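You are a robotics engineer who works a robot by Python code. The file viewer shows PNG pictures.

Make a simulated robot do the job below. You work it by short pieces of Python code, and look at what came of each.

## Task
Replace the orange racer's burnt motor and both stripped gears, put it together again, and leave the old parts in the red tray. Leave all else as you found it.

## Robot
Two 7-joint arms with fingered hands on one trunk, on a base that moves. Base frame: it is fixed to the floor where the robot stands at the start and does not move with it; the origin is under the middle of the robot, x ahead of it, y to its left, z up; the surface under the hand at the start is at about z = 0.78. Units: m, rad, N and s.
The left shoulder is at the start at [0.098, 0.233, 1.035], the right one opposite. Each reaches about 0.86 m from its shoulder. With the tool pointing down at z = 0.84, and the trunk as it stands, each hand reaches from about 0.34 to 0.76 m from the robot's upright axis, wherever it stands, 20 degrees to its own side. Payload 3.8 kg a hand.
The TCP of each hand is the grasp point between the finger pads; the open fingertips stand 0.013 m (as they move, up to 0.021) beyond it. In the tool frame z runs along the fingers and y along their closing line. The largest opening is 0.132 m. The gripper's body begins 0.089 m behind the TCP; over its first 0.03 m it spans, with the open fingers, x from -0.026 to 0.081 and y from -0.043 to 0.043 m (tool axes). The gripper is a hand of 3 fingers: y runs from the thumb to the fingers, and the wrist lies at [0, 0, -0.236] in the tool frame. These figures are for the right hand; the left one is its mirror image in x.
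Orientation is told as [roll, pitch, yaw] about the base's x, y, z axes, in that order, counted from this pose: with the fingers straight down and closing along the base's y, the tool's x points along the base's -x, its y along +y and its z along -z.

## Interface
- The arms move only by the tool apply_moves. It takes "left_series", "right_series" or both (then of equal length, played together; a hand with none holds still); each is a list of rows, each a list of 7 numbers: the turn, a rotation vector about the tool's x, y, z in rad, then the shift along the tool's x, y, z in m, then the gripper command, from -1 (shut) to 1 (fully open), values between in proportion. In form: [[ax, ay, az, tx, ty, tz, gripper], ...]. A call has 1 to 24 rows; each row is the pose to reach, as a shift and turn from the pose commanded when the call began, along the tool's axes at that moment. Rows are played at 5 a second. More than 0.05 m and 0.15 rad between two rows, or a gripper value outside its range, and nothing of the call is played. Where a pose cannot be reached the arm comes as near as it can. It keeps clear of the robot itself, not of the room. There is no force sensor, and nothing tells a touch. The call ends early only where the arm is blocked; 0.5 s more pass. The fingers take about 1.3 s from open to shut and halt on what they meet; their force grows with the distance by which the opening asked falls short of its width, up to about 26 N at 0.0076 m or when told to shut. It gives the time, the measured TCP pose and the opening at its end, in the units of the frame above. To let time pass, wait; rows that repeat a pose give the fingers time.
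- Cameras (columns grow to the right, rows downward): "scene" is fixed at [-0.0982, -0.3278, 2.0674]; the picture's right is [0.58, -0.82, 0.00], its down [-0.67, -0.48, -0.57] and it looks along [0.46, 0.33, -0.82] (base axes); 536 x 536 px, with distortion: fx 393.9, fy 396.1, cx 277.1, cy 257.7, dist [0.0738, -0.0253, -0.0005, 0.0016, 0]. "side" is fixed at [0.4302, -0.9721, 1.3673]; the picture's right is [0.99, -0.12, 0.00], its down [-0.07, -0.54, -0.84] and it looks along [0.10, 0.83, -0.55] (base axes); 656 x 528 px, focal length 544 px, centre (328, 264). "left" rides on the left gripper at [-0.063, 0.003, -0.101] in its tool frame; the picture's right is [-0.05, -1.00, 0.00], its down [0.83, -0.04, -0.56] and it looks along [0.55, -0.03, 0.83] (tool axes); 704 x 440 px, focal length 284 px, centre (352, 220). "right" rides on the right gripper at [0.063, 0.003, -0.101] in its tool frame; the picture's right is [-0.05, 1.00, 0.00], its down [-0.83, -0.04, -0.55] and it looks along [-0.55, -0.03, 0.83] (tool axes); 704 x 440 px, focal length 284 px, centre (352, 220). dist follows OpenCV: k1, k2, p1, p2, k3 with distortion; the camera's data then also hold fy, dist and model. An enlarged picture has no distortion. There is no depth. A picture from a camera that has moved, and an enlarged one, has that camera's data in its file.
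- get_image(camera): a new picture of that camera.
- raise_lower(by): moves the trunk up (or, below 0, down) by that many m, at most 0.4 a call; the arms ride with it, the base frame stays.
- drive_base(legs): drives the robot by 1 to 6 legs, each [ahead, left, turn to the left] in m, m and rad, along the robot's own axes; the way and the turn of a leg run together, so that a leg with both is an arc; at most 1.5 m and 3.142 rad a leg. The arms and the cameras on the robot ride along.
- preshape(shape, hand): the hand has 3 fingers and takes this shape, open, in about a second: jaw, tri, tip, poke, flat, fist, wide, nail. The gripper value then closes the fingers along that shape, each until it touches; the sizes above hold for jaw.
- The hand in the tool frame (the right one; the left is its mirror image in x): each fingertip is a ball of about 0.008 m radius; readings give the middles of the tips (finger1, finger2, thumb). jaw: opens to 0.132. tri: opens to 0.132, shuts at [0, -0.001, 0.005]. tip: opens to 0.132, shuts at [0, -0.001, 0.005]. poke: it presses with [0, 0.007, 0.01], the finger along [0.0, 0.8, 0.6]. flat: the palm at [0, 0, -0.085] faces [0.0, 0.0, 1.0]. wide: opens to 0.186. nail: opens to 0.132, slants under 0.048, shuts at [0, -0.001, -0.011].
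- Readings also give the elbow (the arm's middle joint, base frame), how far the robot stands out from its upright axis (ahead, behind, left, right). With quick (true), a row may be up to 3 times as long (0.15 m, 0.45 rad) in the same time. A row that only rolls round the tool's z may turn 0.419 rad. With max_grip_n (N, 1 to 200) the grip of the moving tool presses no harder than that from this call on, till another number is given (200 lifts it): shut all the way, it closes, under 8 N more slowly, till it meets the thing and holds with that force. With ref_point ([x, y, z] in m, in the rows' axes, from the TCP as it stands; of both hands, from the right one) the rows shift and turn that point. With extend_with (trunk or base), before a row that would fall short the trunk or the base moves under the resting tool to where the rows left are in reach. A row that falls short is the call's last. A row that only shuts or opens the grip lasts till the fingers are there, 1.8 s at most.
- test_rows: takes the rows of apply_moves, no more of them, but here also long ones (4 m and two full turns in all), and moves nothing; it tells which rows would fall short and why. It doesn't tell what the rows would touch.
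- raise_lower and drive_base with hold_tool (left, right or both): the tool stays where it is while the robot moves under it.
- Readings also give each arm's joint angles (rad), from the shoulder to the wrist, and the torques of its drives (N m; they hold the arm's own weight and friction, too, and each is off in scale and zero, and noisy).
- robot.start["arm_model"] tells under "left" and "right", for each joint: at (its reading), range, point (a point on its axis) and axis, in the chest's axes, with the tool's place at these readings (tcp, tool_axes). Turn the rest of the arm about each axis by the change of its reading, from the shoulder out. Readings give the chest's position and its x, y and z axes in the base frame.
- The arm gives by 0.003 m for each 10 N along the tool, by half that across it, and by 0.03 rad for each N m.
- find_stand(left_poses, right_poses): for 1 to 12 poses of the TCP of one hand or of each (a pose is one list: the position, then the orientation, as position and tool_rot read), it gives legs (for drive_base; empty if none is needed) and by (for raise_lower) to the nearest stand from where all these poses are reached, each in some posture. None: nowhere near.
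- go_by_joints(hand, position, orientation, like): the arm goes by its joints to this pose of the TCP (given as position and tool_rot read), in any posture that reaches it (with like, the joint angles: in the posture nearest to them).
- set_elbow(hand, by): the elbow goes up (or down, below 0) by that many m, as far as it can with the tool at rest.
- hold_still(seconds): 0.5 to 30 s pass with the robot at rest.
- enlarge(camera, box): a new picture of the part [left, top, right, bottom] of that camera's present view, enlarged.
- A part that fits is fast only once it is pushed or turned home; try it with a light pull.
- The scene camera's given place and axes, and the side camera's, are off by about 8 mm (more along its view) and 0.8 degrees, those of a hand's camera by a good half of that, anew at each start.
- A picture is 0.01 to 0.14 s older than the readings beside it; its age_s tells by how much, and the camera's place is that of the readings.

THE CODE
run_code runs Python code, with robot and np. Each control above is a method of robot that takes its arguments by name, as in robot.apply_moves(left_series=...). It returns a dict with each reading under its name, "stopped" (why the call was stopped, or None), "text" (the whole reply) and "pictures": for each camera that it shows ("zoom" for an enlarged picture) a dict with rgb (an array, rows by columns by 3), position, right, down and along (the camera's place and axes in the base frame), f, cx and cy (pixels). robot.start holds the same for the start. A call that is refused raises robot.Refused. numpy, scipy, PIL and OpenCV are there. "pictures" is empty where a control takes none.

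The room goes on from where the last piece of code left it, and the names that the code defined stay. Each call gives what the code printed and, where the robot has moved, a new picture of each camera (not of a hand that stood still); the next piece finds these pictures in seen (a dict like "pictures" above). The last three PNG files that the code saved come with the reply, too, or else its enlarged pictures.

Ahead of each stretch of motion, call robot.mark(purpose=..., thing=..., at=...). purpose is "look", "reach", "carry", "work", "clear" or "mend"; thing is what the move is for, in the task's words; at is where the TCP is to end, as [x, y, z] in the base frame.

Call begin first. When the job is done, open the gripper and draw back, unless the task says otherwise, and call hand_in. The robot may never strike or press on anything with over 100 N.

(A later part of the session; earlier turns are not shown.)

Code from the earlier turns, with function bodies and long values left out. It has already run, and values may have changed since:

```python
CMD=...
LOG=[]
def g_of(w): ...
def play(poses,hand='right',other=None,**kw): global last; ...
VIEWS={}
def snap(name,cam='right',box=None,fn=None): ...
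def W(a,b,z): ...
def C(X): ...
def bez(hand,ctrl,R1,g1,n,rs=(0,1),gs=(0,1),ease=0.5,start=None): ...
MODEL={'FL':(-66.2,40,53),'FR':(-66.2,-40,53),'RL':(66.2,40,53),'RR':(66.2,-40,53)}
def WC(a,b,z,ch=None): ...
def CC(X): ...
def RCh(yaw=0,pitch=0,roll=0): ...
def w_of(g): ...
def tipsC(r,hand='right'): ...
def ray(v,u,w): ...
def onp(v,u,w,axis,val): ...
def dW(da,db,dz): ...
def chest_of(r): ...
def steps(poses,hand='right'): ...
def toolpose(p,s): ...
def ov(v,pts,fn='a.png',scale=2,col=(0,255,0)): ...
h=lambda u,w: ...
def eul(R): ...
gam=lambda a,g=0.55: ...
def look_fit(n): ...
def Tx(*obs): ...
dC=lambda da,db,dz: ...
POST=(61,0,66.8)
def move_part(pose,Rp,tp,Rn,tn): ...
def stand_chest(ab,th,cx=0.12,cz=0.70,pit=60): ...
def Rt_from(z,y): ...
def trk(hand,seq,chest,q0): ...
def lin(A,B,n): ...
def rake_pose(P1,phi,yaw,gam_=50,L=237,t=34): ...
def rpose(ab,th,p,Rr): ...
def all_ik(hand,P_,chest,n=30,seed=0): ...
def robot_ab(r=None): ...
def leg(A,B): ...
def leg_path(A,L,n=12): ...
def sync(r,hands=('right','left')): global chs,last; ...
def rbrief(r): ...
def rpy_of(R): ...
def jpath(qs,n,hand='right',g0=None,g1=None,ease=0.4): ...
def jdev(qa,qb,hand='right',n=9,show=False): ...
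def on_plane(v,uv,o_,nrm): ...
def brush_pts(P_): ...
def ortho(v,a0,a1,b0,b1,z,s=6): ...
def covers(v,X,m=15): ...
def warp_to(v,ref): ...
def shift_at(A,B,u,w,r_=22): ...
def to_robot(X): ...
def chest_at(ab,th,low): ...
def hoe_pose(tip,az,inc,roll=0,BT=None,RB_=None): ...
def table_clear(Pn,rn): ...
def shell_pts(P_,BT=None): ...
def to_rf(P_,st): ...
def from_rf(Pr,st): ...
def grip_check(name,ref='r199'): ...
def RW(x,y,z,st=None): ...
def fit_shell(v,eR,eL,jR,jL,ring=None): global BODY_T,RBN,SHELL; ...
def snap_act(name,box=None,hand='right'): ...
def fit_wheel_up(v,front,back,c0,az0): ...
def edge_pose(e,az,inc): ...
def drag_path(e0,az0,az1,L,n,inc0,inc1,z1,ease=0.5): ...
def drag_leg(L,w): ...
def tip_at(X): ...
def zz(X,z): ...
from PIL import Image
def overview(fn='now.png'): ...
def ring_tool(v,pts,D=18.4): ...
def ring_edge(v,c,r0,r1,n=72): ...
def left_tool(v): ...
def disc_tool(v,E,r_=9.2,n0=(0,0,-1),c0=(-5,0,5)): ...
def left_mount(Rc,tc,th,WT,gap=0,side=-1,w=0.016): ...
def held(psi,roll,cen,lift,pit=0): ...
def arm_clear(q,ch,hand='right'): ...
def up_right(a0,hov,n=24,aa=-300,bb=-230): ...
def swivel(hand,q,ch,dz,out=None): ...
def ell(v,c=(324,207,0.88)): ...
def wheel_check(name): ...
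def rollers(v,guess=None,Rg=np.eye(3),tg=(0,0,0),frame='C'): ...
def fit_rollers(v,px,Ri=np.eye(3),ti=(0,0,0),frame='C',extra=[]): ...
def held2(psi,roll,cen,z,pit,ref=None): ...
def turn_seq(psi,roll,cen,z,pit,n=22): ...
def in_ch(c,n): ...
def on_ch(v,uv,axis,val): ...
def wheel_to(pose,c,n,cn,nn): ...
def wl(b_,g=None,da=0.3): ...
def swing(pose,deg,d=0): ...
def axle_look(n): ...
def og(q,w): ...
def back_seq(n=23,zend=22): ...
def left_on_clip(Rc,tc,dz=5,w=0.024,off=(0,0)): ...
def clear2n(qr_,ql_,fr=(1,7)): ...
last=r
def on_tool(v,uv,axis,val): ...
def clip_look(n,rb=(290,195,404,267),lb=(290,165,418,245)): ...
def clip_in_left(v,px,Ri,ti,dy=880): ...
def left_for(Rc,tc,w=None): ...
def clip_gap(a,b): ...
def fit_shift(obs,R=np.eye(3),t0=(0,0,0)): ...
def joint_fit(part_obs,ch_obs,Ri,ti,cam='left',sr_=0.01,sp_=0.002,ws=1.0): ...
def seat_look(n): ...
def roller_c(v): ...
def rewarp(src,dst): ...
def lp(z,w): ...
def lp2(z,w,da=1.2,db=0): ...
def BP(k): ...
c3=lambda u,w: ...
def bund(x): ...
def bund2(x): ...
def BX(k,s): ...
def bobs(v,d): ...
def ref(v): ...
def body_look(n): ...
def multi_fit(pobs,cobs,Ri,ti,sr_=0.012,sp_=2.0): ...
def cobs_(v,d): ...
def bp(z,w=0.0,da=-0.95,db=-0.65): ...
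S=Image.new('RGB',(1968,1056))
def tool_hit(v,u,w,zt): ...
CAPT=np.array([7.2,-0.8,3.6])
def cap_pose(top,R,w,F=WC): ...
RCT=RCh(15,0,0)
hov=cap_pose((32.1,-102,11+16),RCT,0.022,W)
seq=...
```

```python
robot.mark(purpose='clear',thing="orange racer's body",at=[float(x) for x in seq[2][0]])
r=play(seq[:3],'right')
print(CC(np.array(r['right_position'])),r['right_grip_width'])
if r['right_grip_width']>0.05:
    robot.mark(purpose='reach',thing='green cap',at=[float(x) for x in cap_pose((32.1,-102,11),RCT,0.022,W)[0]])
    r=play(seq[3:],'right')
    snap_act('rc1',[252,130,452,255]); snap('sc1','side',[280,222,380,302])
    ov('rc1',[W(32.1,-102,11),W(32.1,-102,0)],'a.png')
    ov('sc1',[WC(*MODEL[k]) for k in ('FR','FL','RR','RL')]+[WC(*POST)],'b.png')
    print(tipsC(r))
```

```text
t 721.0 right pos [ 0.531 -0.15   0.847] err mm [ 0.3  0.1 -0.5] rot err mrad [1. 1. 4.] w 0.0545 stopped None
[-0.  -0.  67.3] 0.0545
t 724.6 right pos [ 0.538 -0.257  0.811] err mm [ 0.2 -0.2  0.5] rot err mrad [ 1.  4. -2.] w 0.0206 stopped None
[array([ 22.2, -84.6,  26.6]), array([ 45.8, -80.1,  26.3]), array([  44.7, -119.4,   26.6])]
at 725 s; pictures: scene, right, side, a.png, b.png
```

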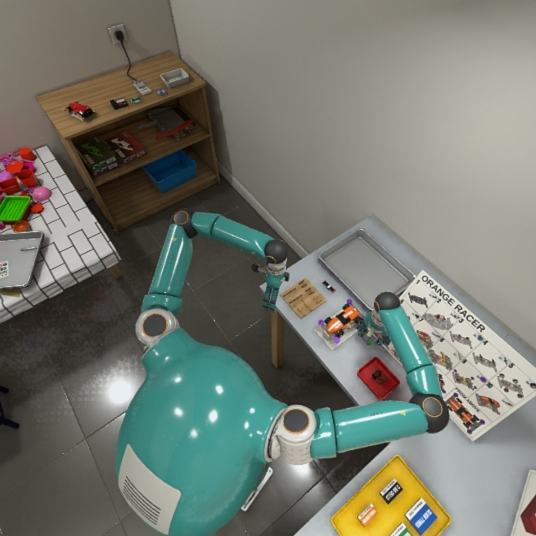

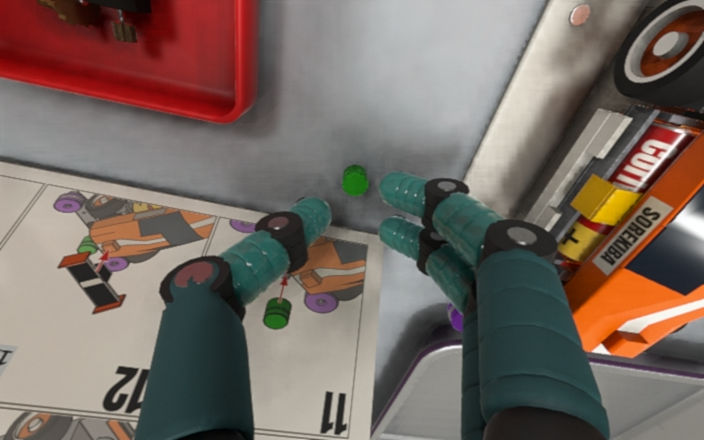

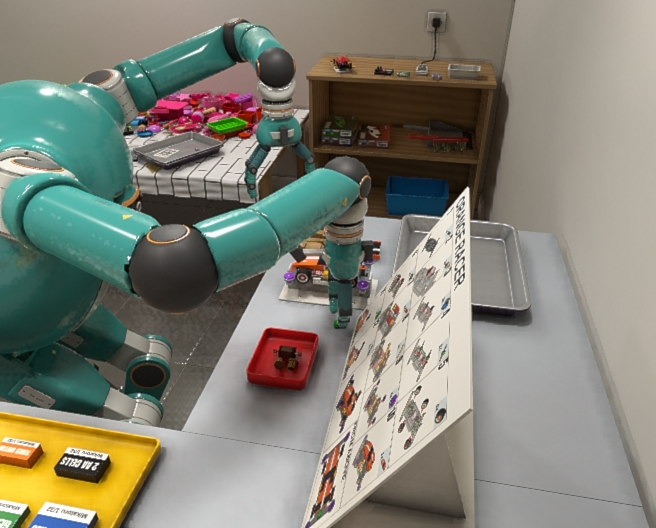

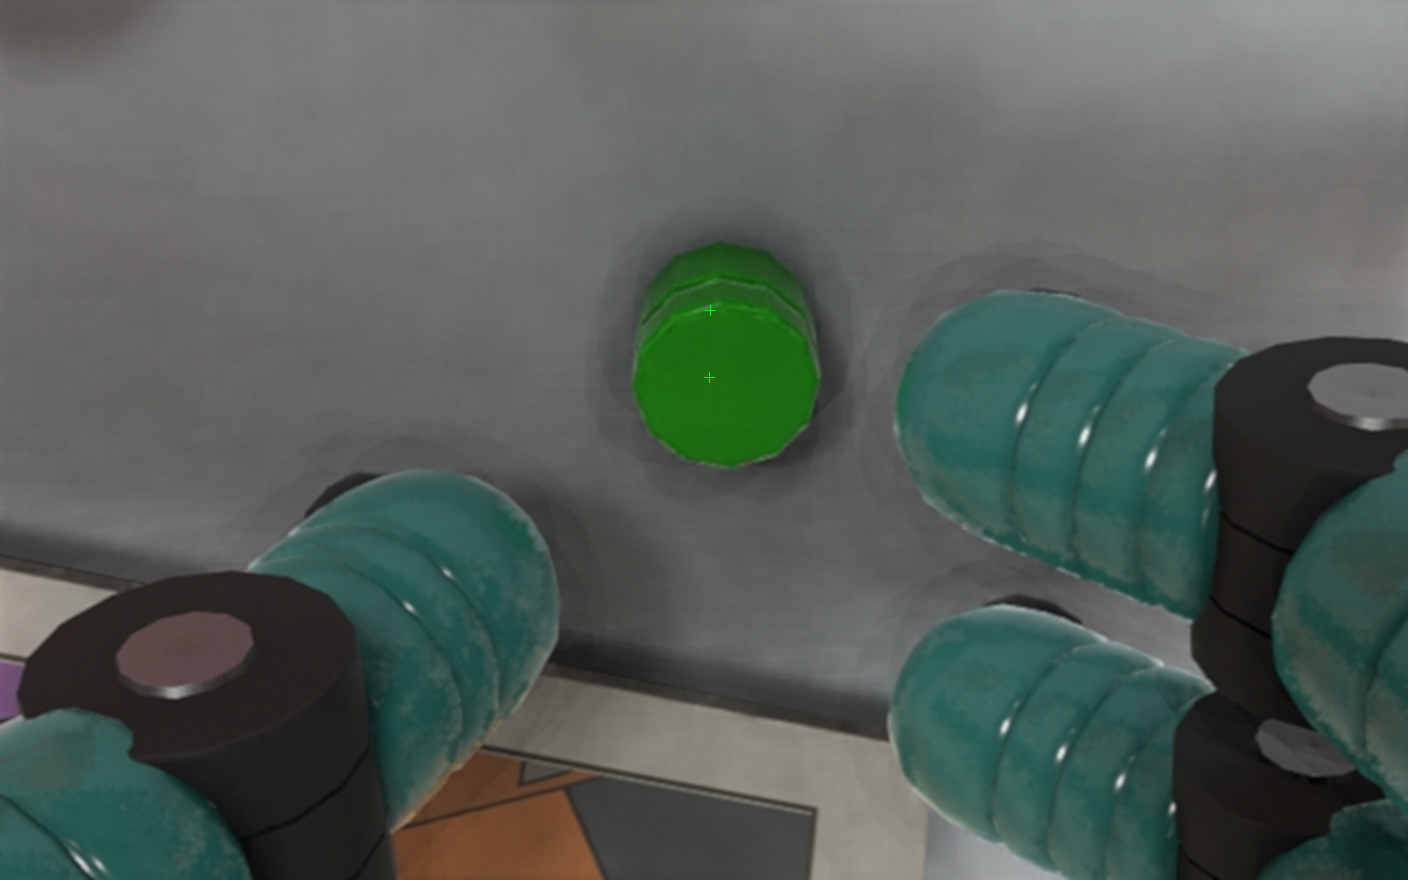

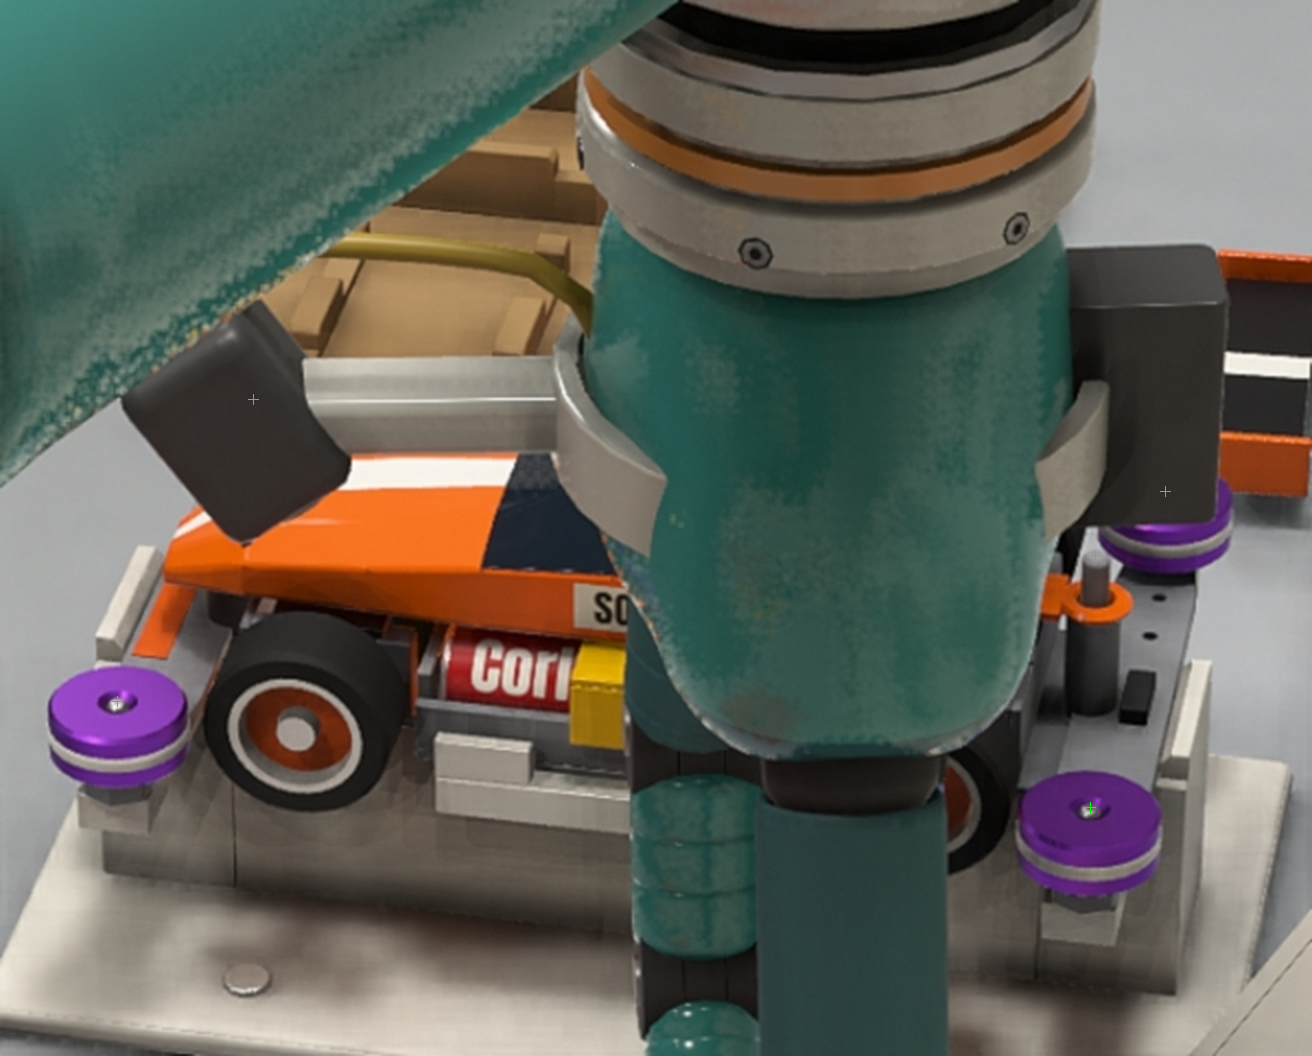

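```python
S=Image.new('RGB',(1500,1200))
for i,v in enumerate(('sb4','sc1')):
    im=Image.fromarray(VIEWS[v]['rgb'])
    S.paste(gam(np.array(im.crop((20,300,320,440))),0.7).resize((1200,560),Image.LANCZOS),(0,600*i))
    S.paste(gam(np.array(im.crop((520,260,595,400))),0.7).resize((300,560),Image.LANCZOS),(1200,600*i))
S.save('a.png')
print(onp('rc1',*h(726,384),2,11),onp('rc1',*h(726,384),2,10),onp('rc1',*h(633,380),2,11),onp('rc1',*h(820,377),2,11),onp('rc1',*h(722,241),2,0))
print(C(np.array(last['right_position'])),C(CMD['right'][0]))
```

```text
[  32.4 -100.8   11. ] [  32.8 -100.7   10. ] [  33.4 -107.1   11. ] [ 30.4 -94.5  11. ] [  26.6 -102.3    0. ]
[ 39.1 -99.5  31.1] [ 38.8 -99.3  30.6]
at 725 s; pictures: a.png
```

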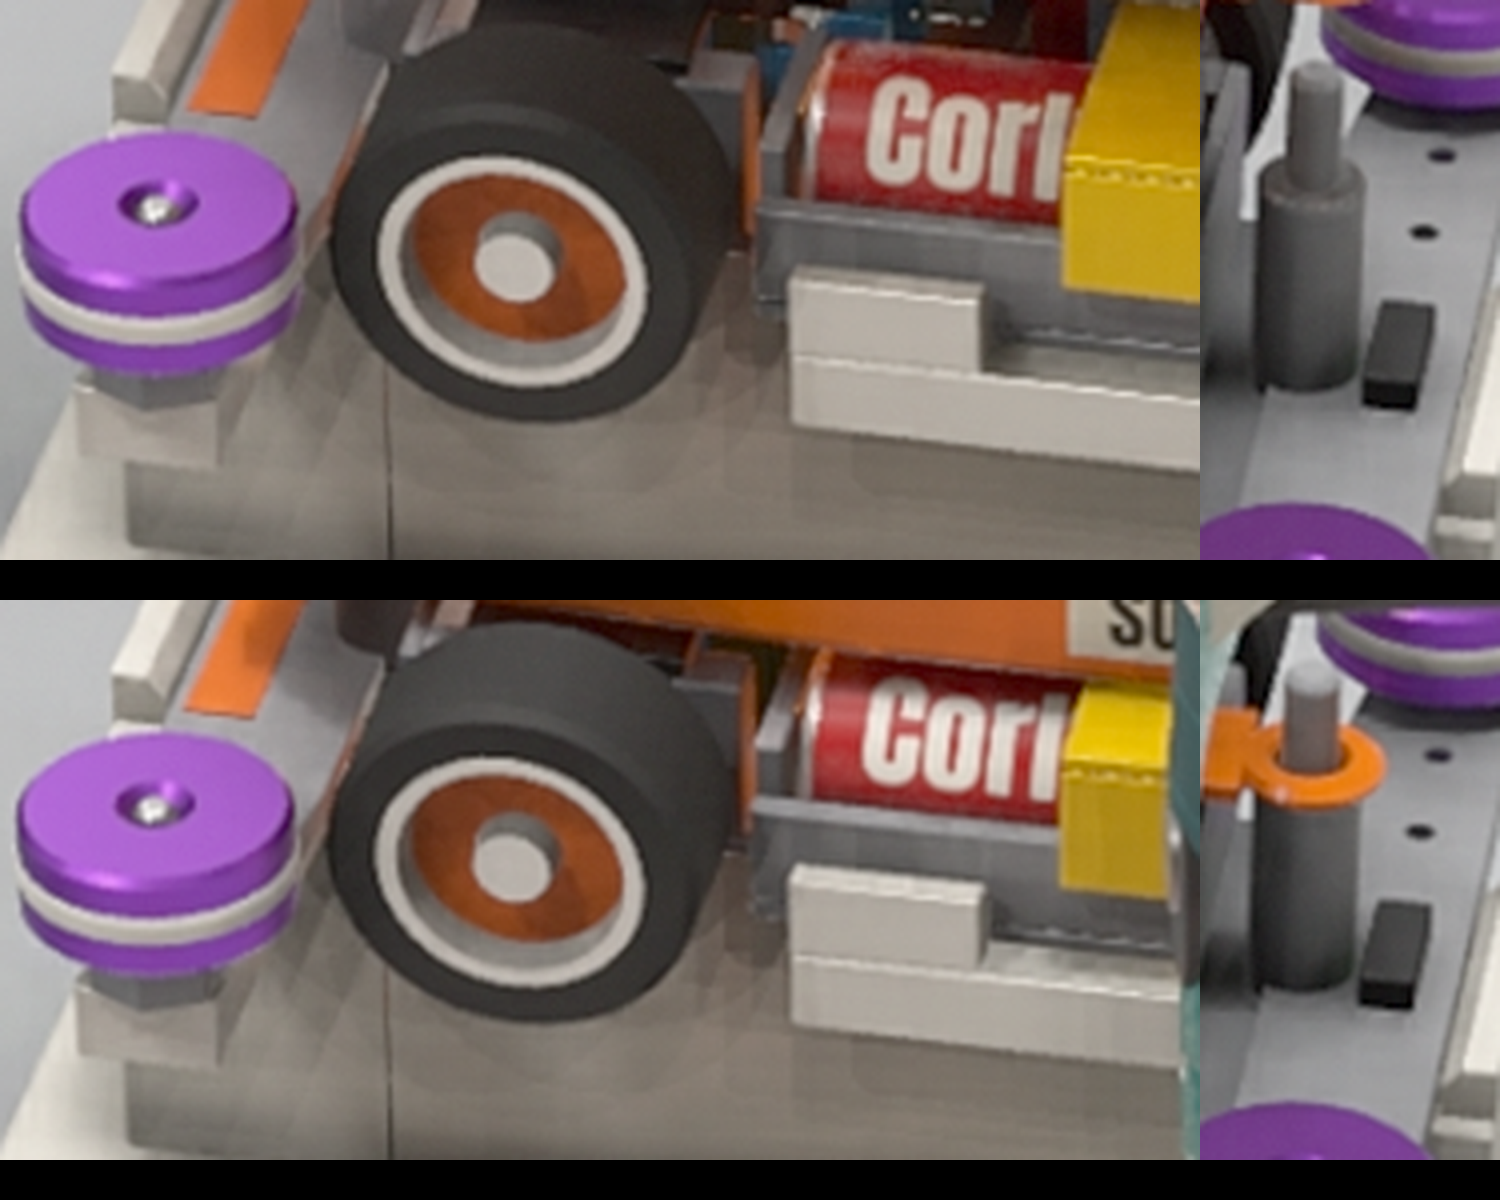

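```python
cg=cap_pose((32.4,-100.8,11.3),RCT,0.022,W)
up=lambda q,dz:(q[0]+dW(0,0,dz),q[1],q[2])
r=play([up(cg,11),up(cg,6),up(cg,2),cg],'right')
snap_act('rc2',[252,130,452,255]); snap('sc2','side',[305,290,370,342])
ov('rc2',[CMD['right'][0]+RCT@CAPT/1000],'a.png'); gam(VIEWS['sc2']['rgb'],0.7).save('b.png')
print(C(np.array(r['right_position'])),tipsC(r))
```

```text
t 725.7 right pos [ 0.538 -0.255  0.795] err mm [-0.3  0.8  0.3] rot err mrad [ 1.  3. -2.] w 0.0211 stopped None
[ 38.6 -97.5  15.2] [array([ 21.7, -82.7,  10.7]), array([ 45.3, -78.2,  10.4]), array([  44.2, -117.5,   10.7])]
at 726 s; pictures: scene, right, side, a.png, b.png
```

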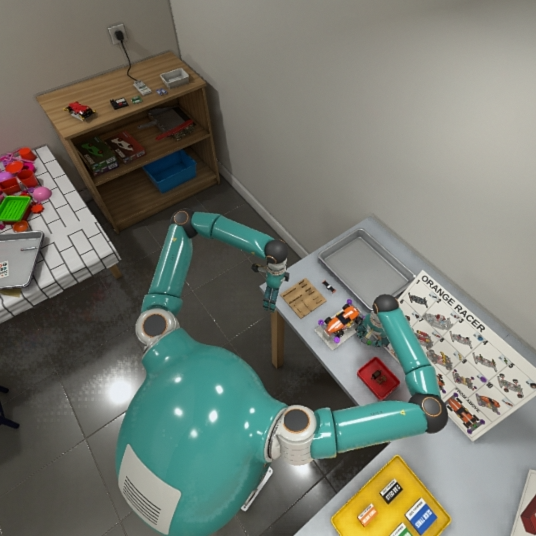

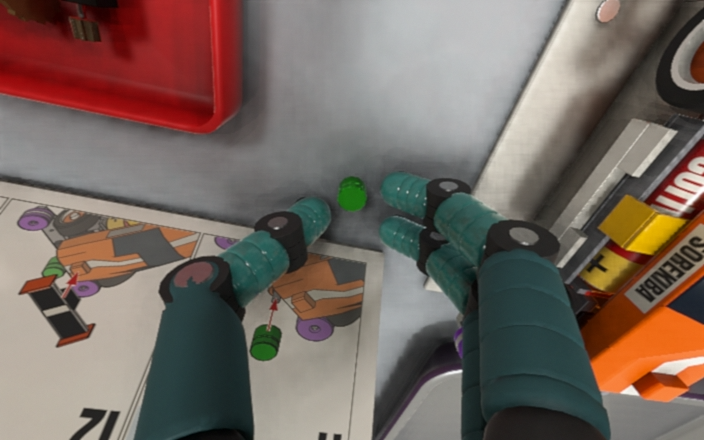

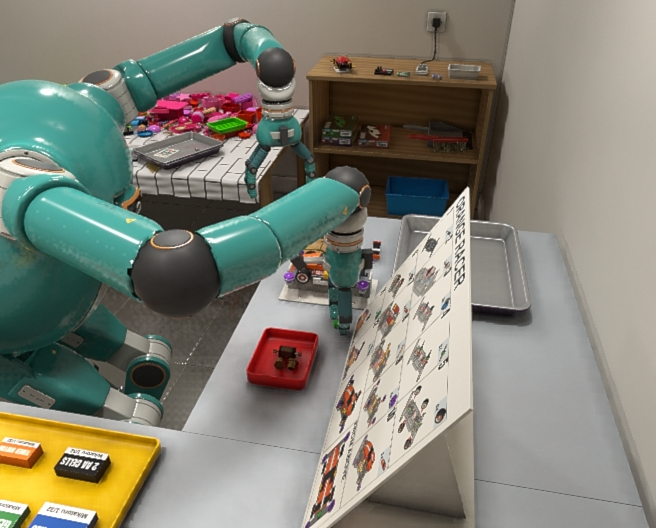

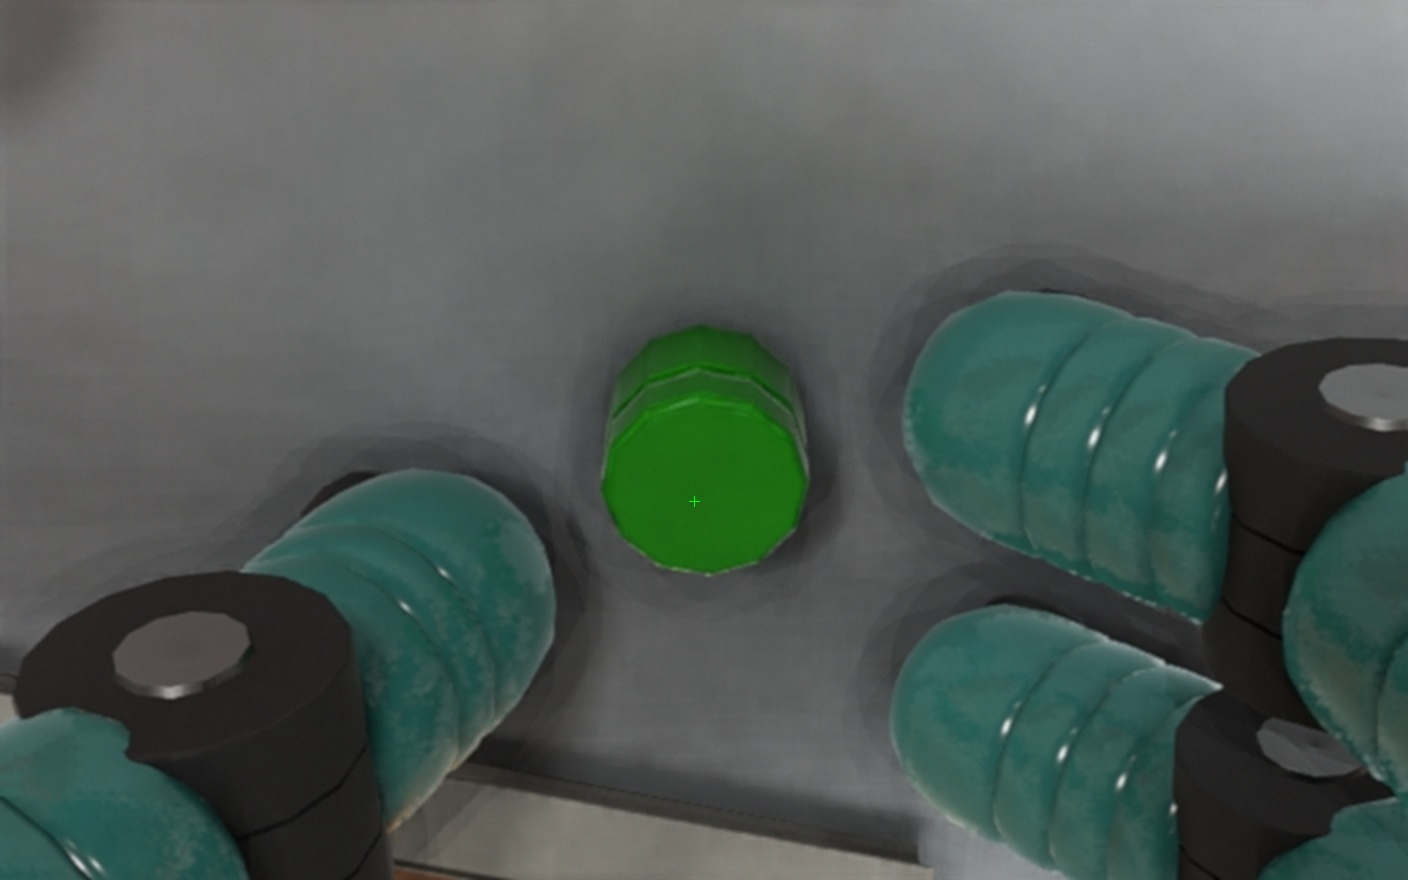

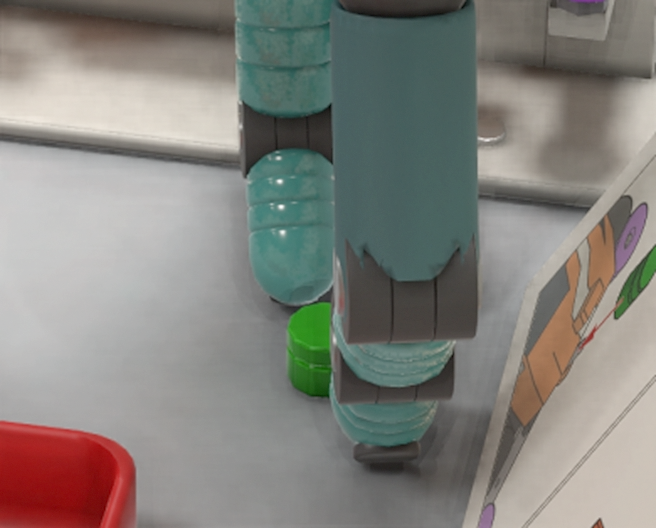

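```python
for zt in (3.2,4.2,5.2): print(zt,tool_hit('rc2',*h(705,485),zt), np.linalg.norm(tool_hit('rc2',*h(601,483),zt)-tool_hit('rc2',*h(809,480),zt)).round(2), tool_hit('rc2',*h(702,324),zt+11))
print(onp('rc2',*h(705,485),2,11))
print(onp('sc2',309,318,2,11),onp('sc2',288,330,2,11))
print(np.round(np.array(r['right_fingertips'])*1000,1))
```

```text
3.2 [ 8.4 -0.8  3.2] 12.81 [14.2 -0.8 14.2]
4.2 [ 7.9 -0.8  4.2] 13.01 [13.7 -0.8 15.2]
5.2 [ 7.3 -0.9  5.2] 13.1 [13.2 -0.8 16.2]
[  31.2 -100.4   11. ]
[  29.3 -100.2   11. ] [  26.4 -104.    11. ]
[[ 12.2  19.3   4.6]
 [-11.7  17.6   4.8]
 [ -0.6 -20.1   4.5]]
at 726 s; pictures: none, as the robot has not moved
```

```python
p2=cg[0]+RCT@np.array([0.8,0,1.0])/1000
r=play([(p2,RCT,g_of(0.018)),(p2,RCT,g_of(0.0055))],'right',max_grip_n=6)
snap_act('rc3',[252,130,452,255]); snap('sc3','side',[305,290,370,342])
gam(VIEWS['rc3']['rgb'],0.8).resize((1408,880),Image.LANCZOS).save('a.png'); gam(VIEWS['sc3']['rgb'],0.7).save('b.png')
print(C(np.array(r['right_position'])),tipsC(r)); print(np.round(np.array(r['right_fingertips'])*1000,1))
```

```text
t 726.5 right pos [ 0.538 -0.256  0.794] err mm [-0.  -0.4 -0.3] rot err mrad [0. 2. 1.] w 0.0169 stopped None
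[ 38.5 -98.7  13.6] [array([ 23. , -88.6,   9.8]), array([ 46.2, -84.2,   9.6]), array([  42.3, -112.6,   11.8])]
[[ 12.   14.4   3.8]
 [-11.5  12.6   4. ]
 [ -0.4 -13.8   1.8]]
at 726 s; pictures: scene, right, side, a.png, b.png
```

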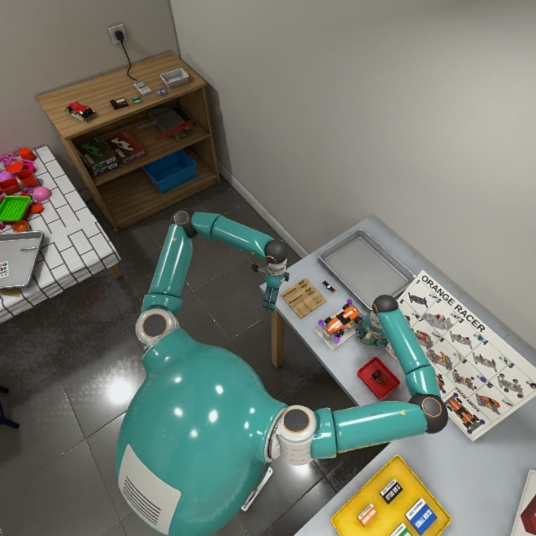

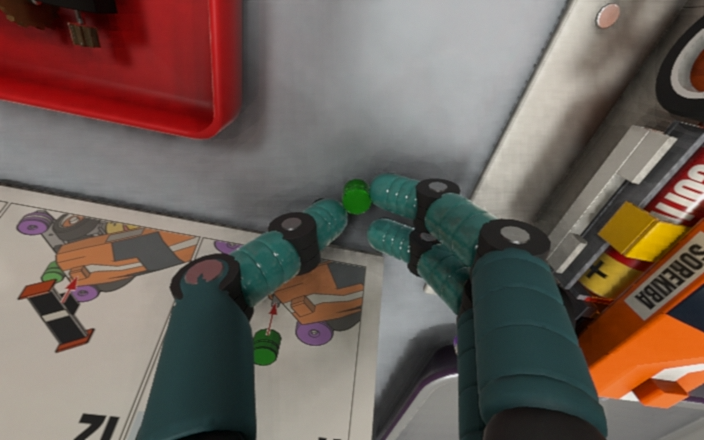

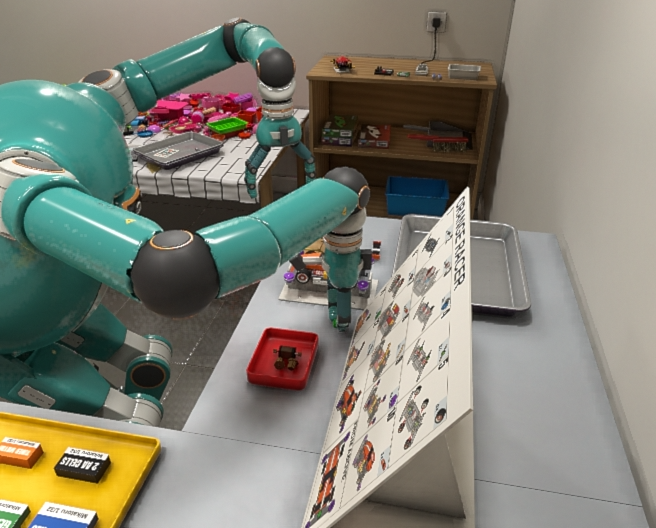

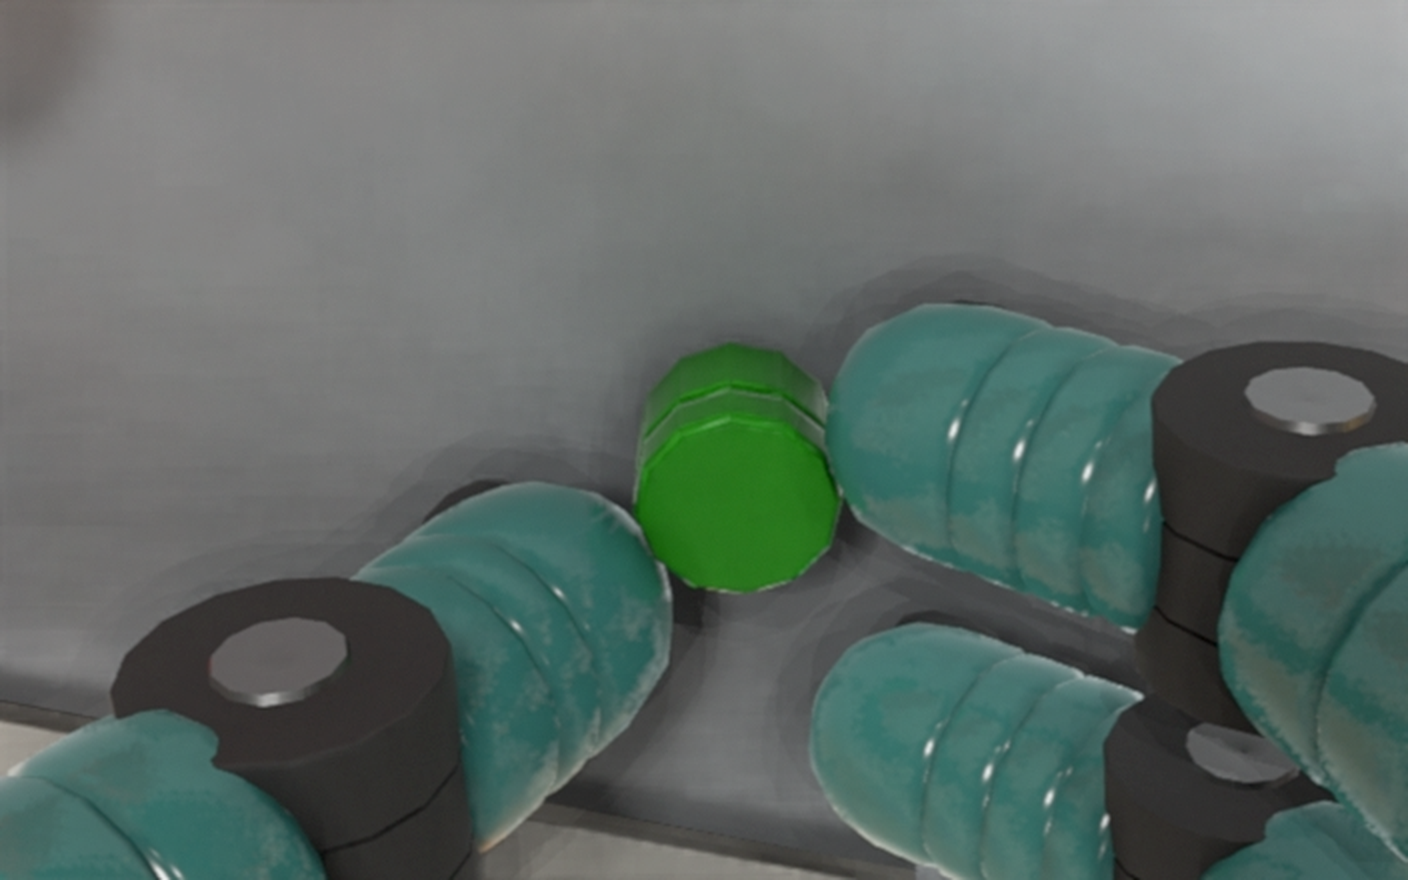

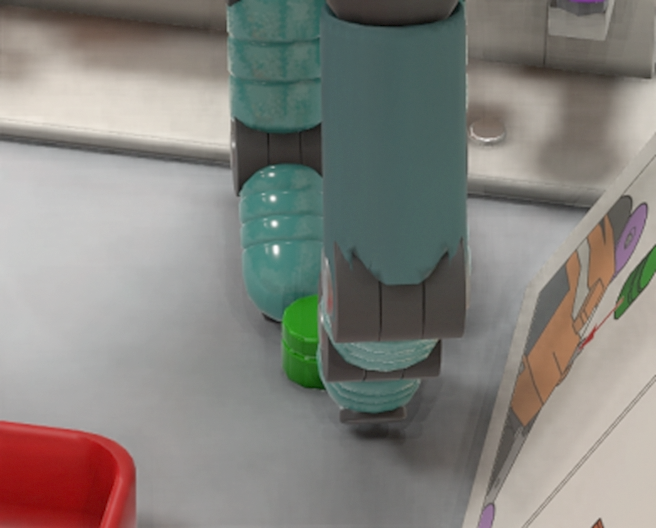

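```python
rr=robot.get_image(camera='right'); print({k:v for k,v in rr.items() if k.startswith('right_') or k=='t'})
snap_act('rc4',[252,130,452,255]); gam(VIEWS['rc4']['rgb'],0.8).resize((1408,880),Image.LANCZOS).save('a.png')
```

```text
{}
at 726 s; pictures: a.png
```

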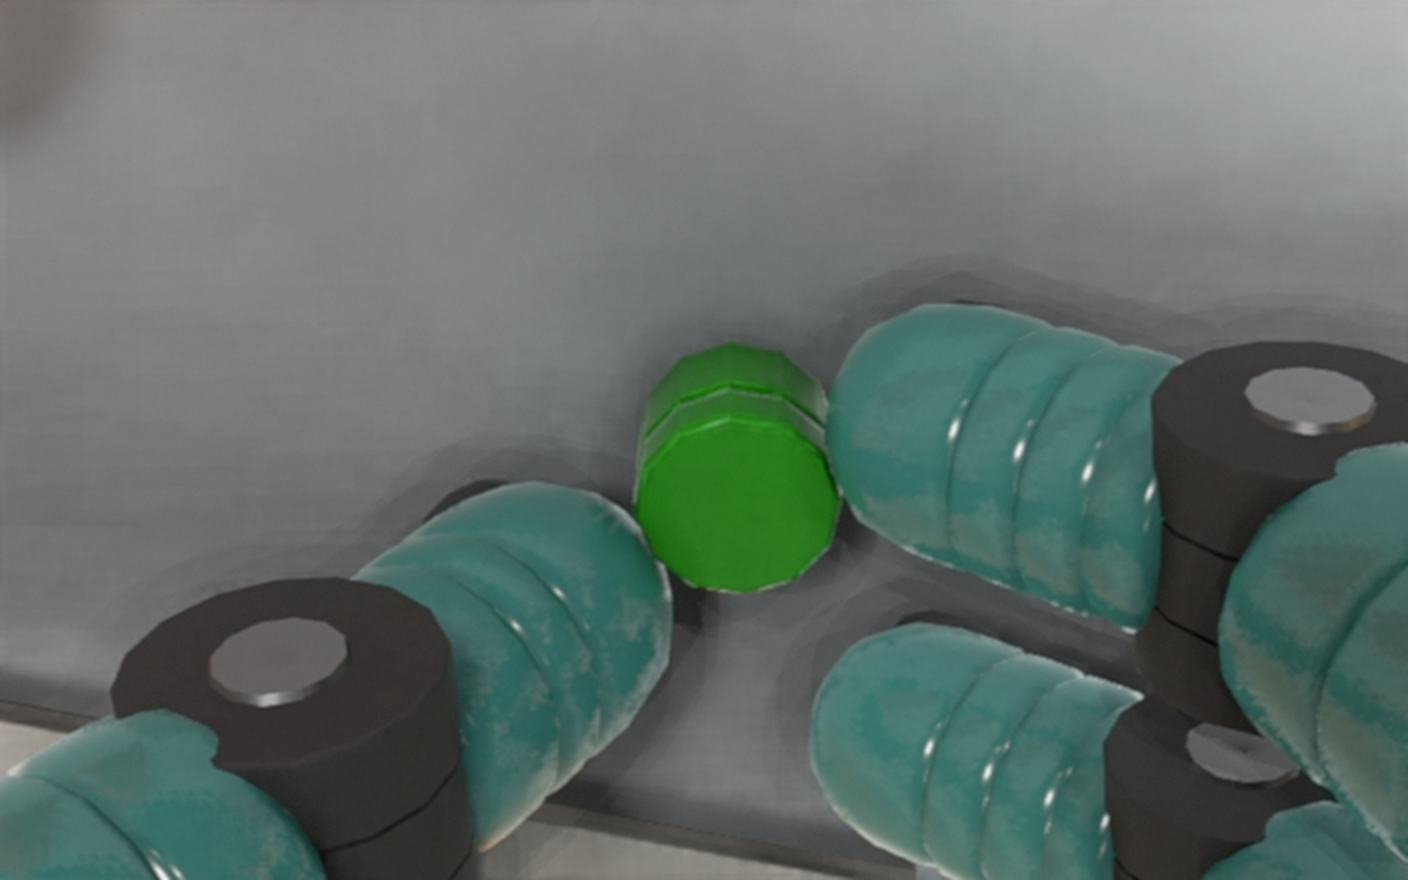

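```python
r=robot.hold_still(seconds=1.2); last=r
print(r['t'],r['right_grip_width'],np.round(np.array(r['right_fingertips'])*1000,1),C(np.array(r['right_position'])))
snap_act('rc5',[252,130,452,255]); snap('sc5','side',[305,290,370,342])
gam(VIEWS['rc5']['rgb'],0.8).resize((1408,880),Image.LANCZOS).save('a.png'); gam(VIEWS['sc5']['rgb'],0.7).save('b.png')
```

```text
727.7 0.0073 [[ 12.5  13.1   5.3]
 [-11.7   6.8   4. ]
 [  0.3 -10.2   3.2]] [ 38.6 -98.9  13.9]
at 728 s; pictures: scene, right, side, a.png, b.png
```

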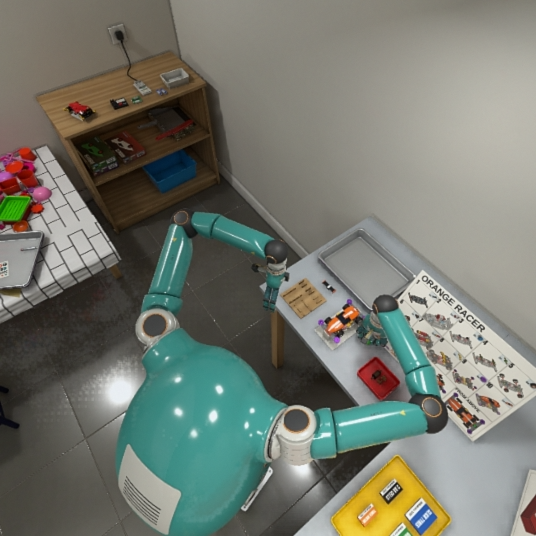

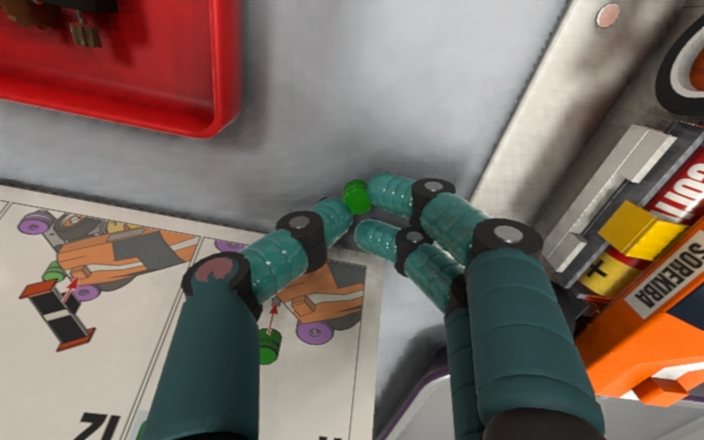

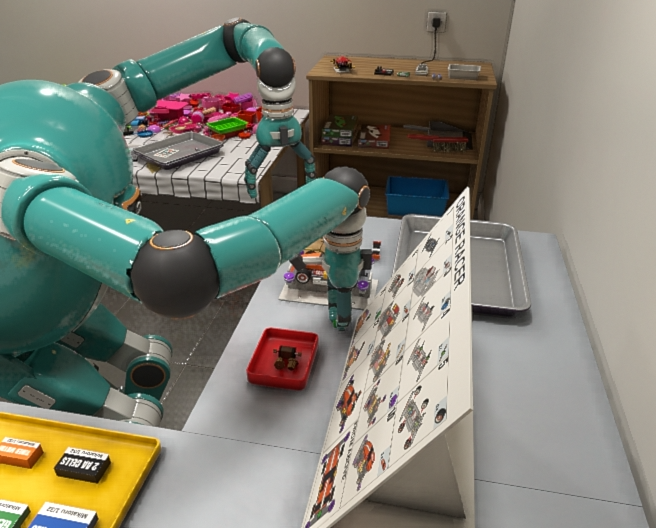

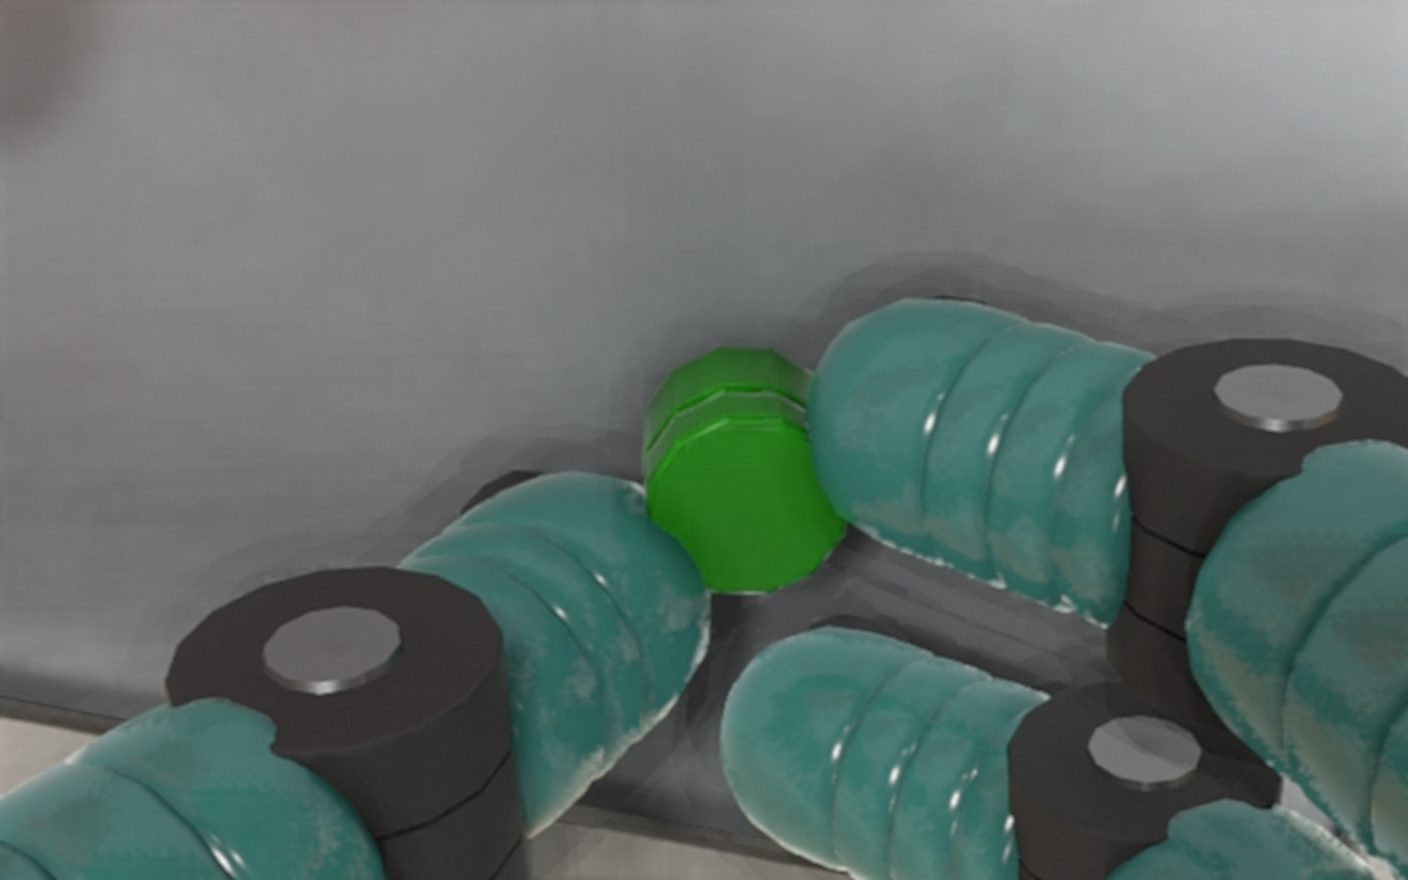

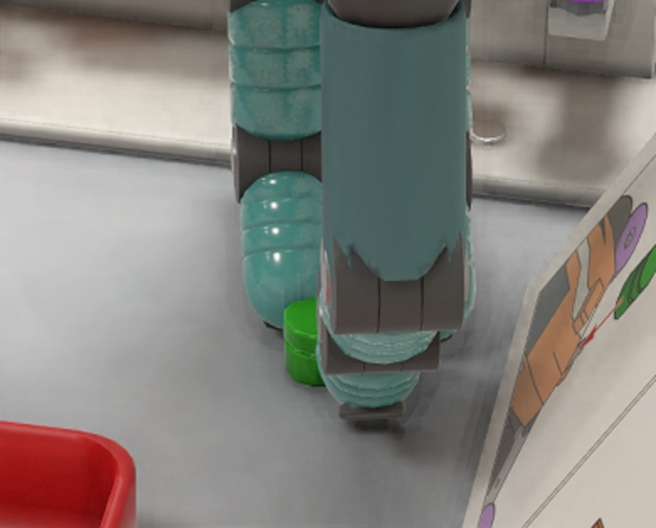

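```python
cgr=(p2,RCT,g_of(0.0055))
robot.mark(purpose='carry',thing='green cap',at=[float(x) for x in cap_pose((61,0,71.2),RCh(-24,0,0),0.0055)[0]])
r=play([up(cgr,2),up(cgr,6),up(cgr,12)],'right')
print(np.round(np.array(r['right_fingertips'])*1000,1),C(np.array(r['right_position'])))
snap_act('rc6',[252,130,452,255]); snap('sc6','side',[305,290,370,342])
gam(VIEWS['rc6']['rgb'],0.8).resize((1408,880),Image.LANCZOS).save('a.png'); gam(VIEWS['sc6']['rgb'],0.7).save('b.png')
```

```text
t 728.6 right pos [ 0.538 -0.256  0.806] err mm [-0.1 -0.1  0.6] rot err mrad [ 3.  2. -2.] w 0.0073 stopped None
[[ 12.5  13.1   5.3]
 [-11.7   6.8   4. ]
 [  0.3 -10.2   3.2]] [ 38.3 -98.5  26.5]
at 729 s; pictures: scene, right, side, a.png, b.png
```

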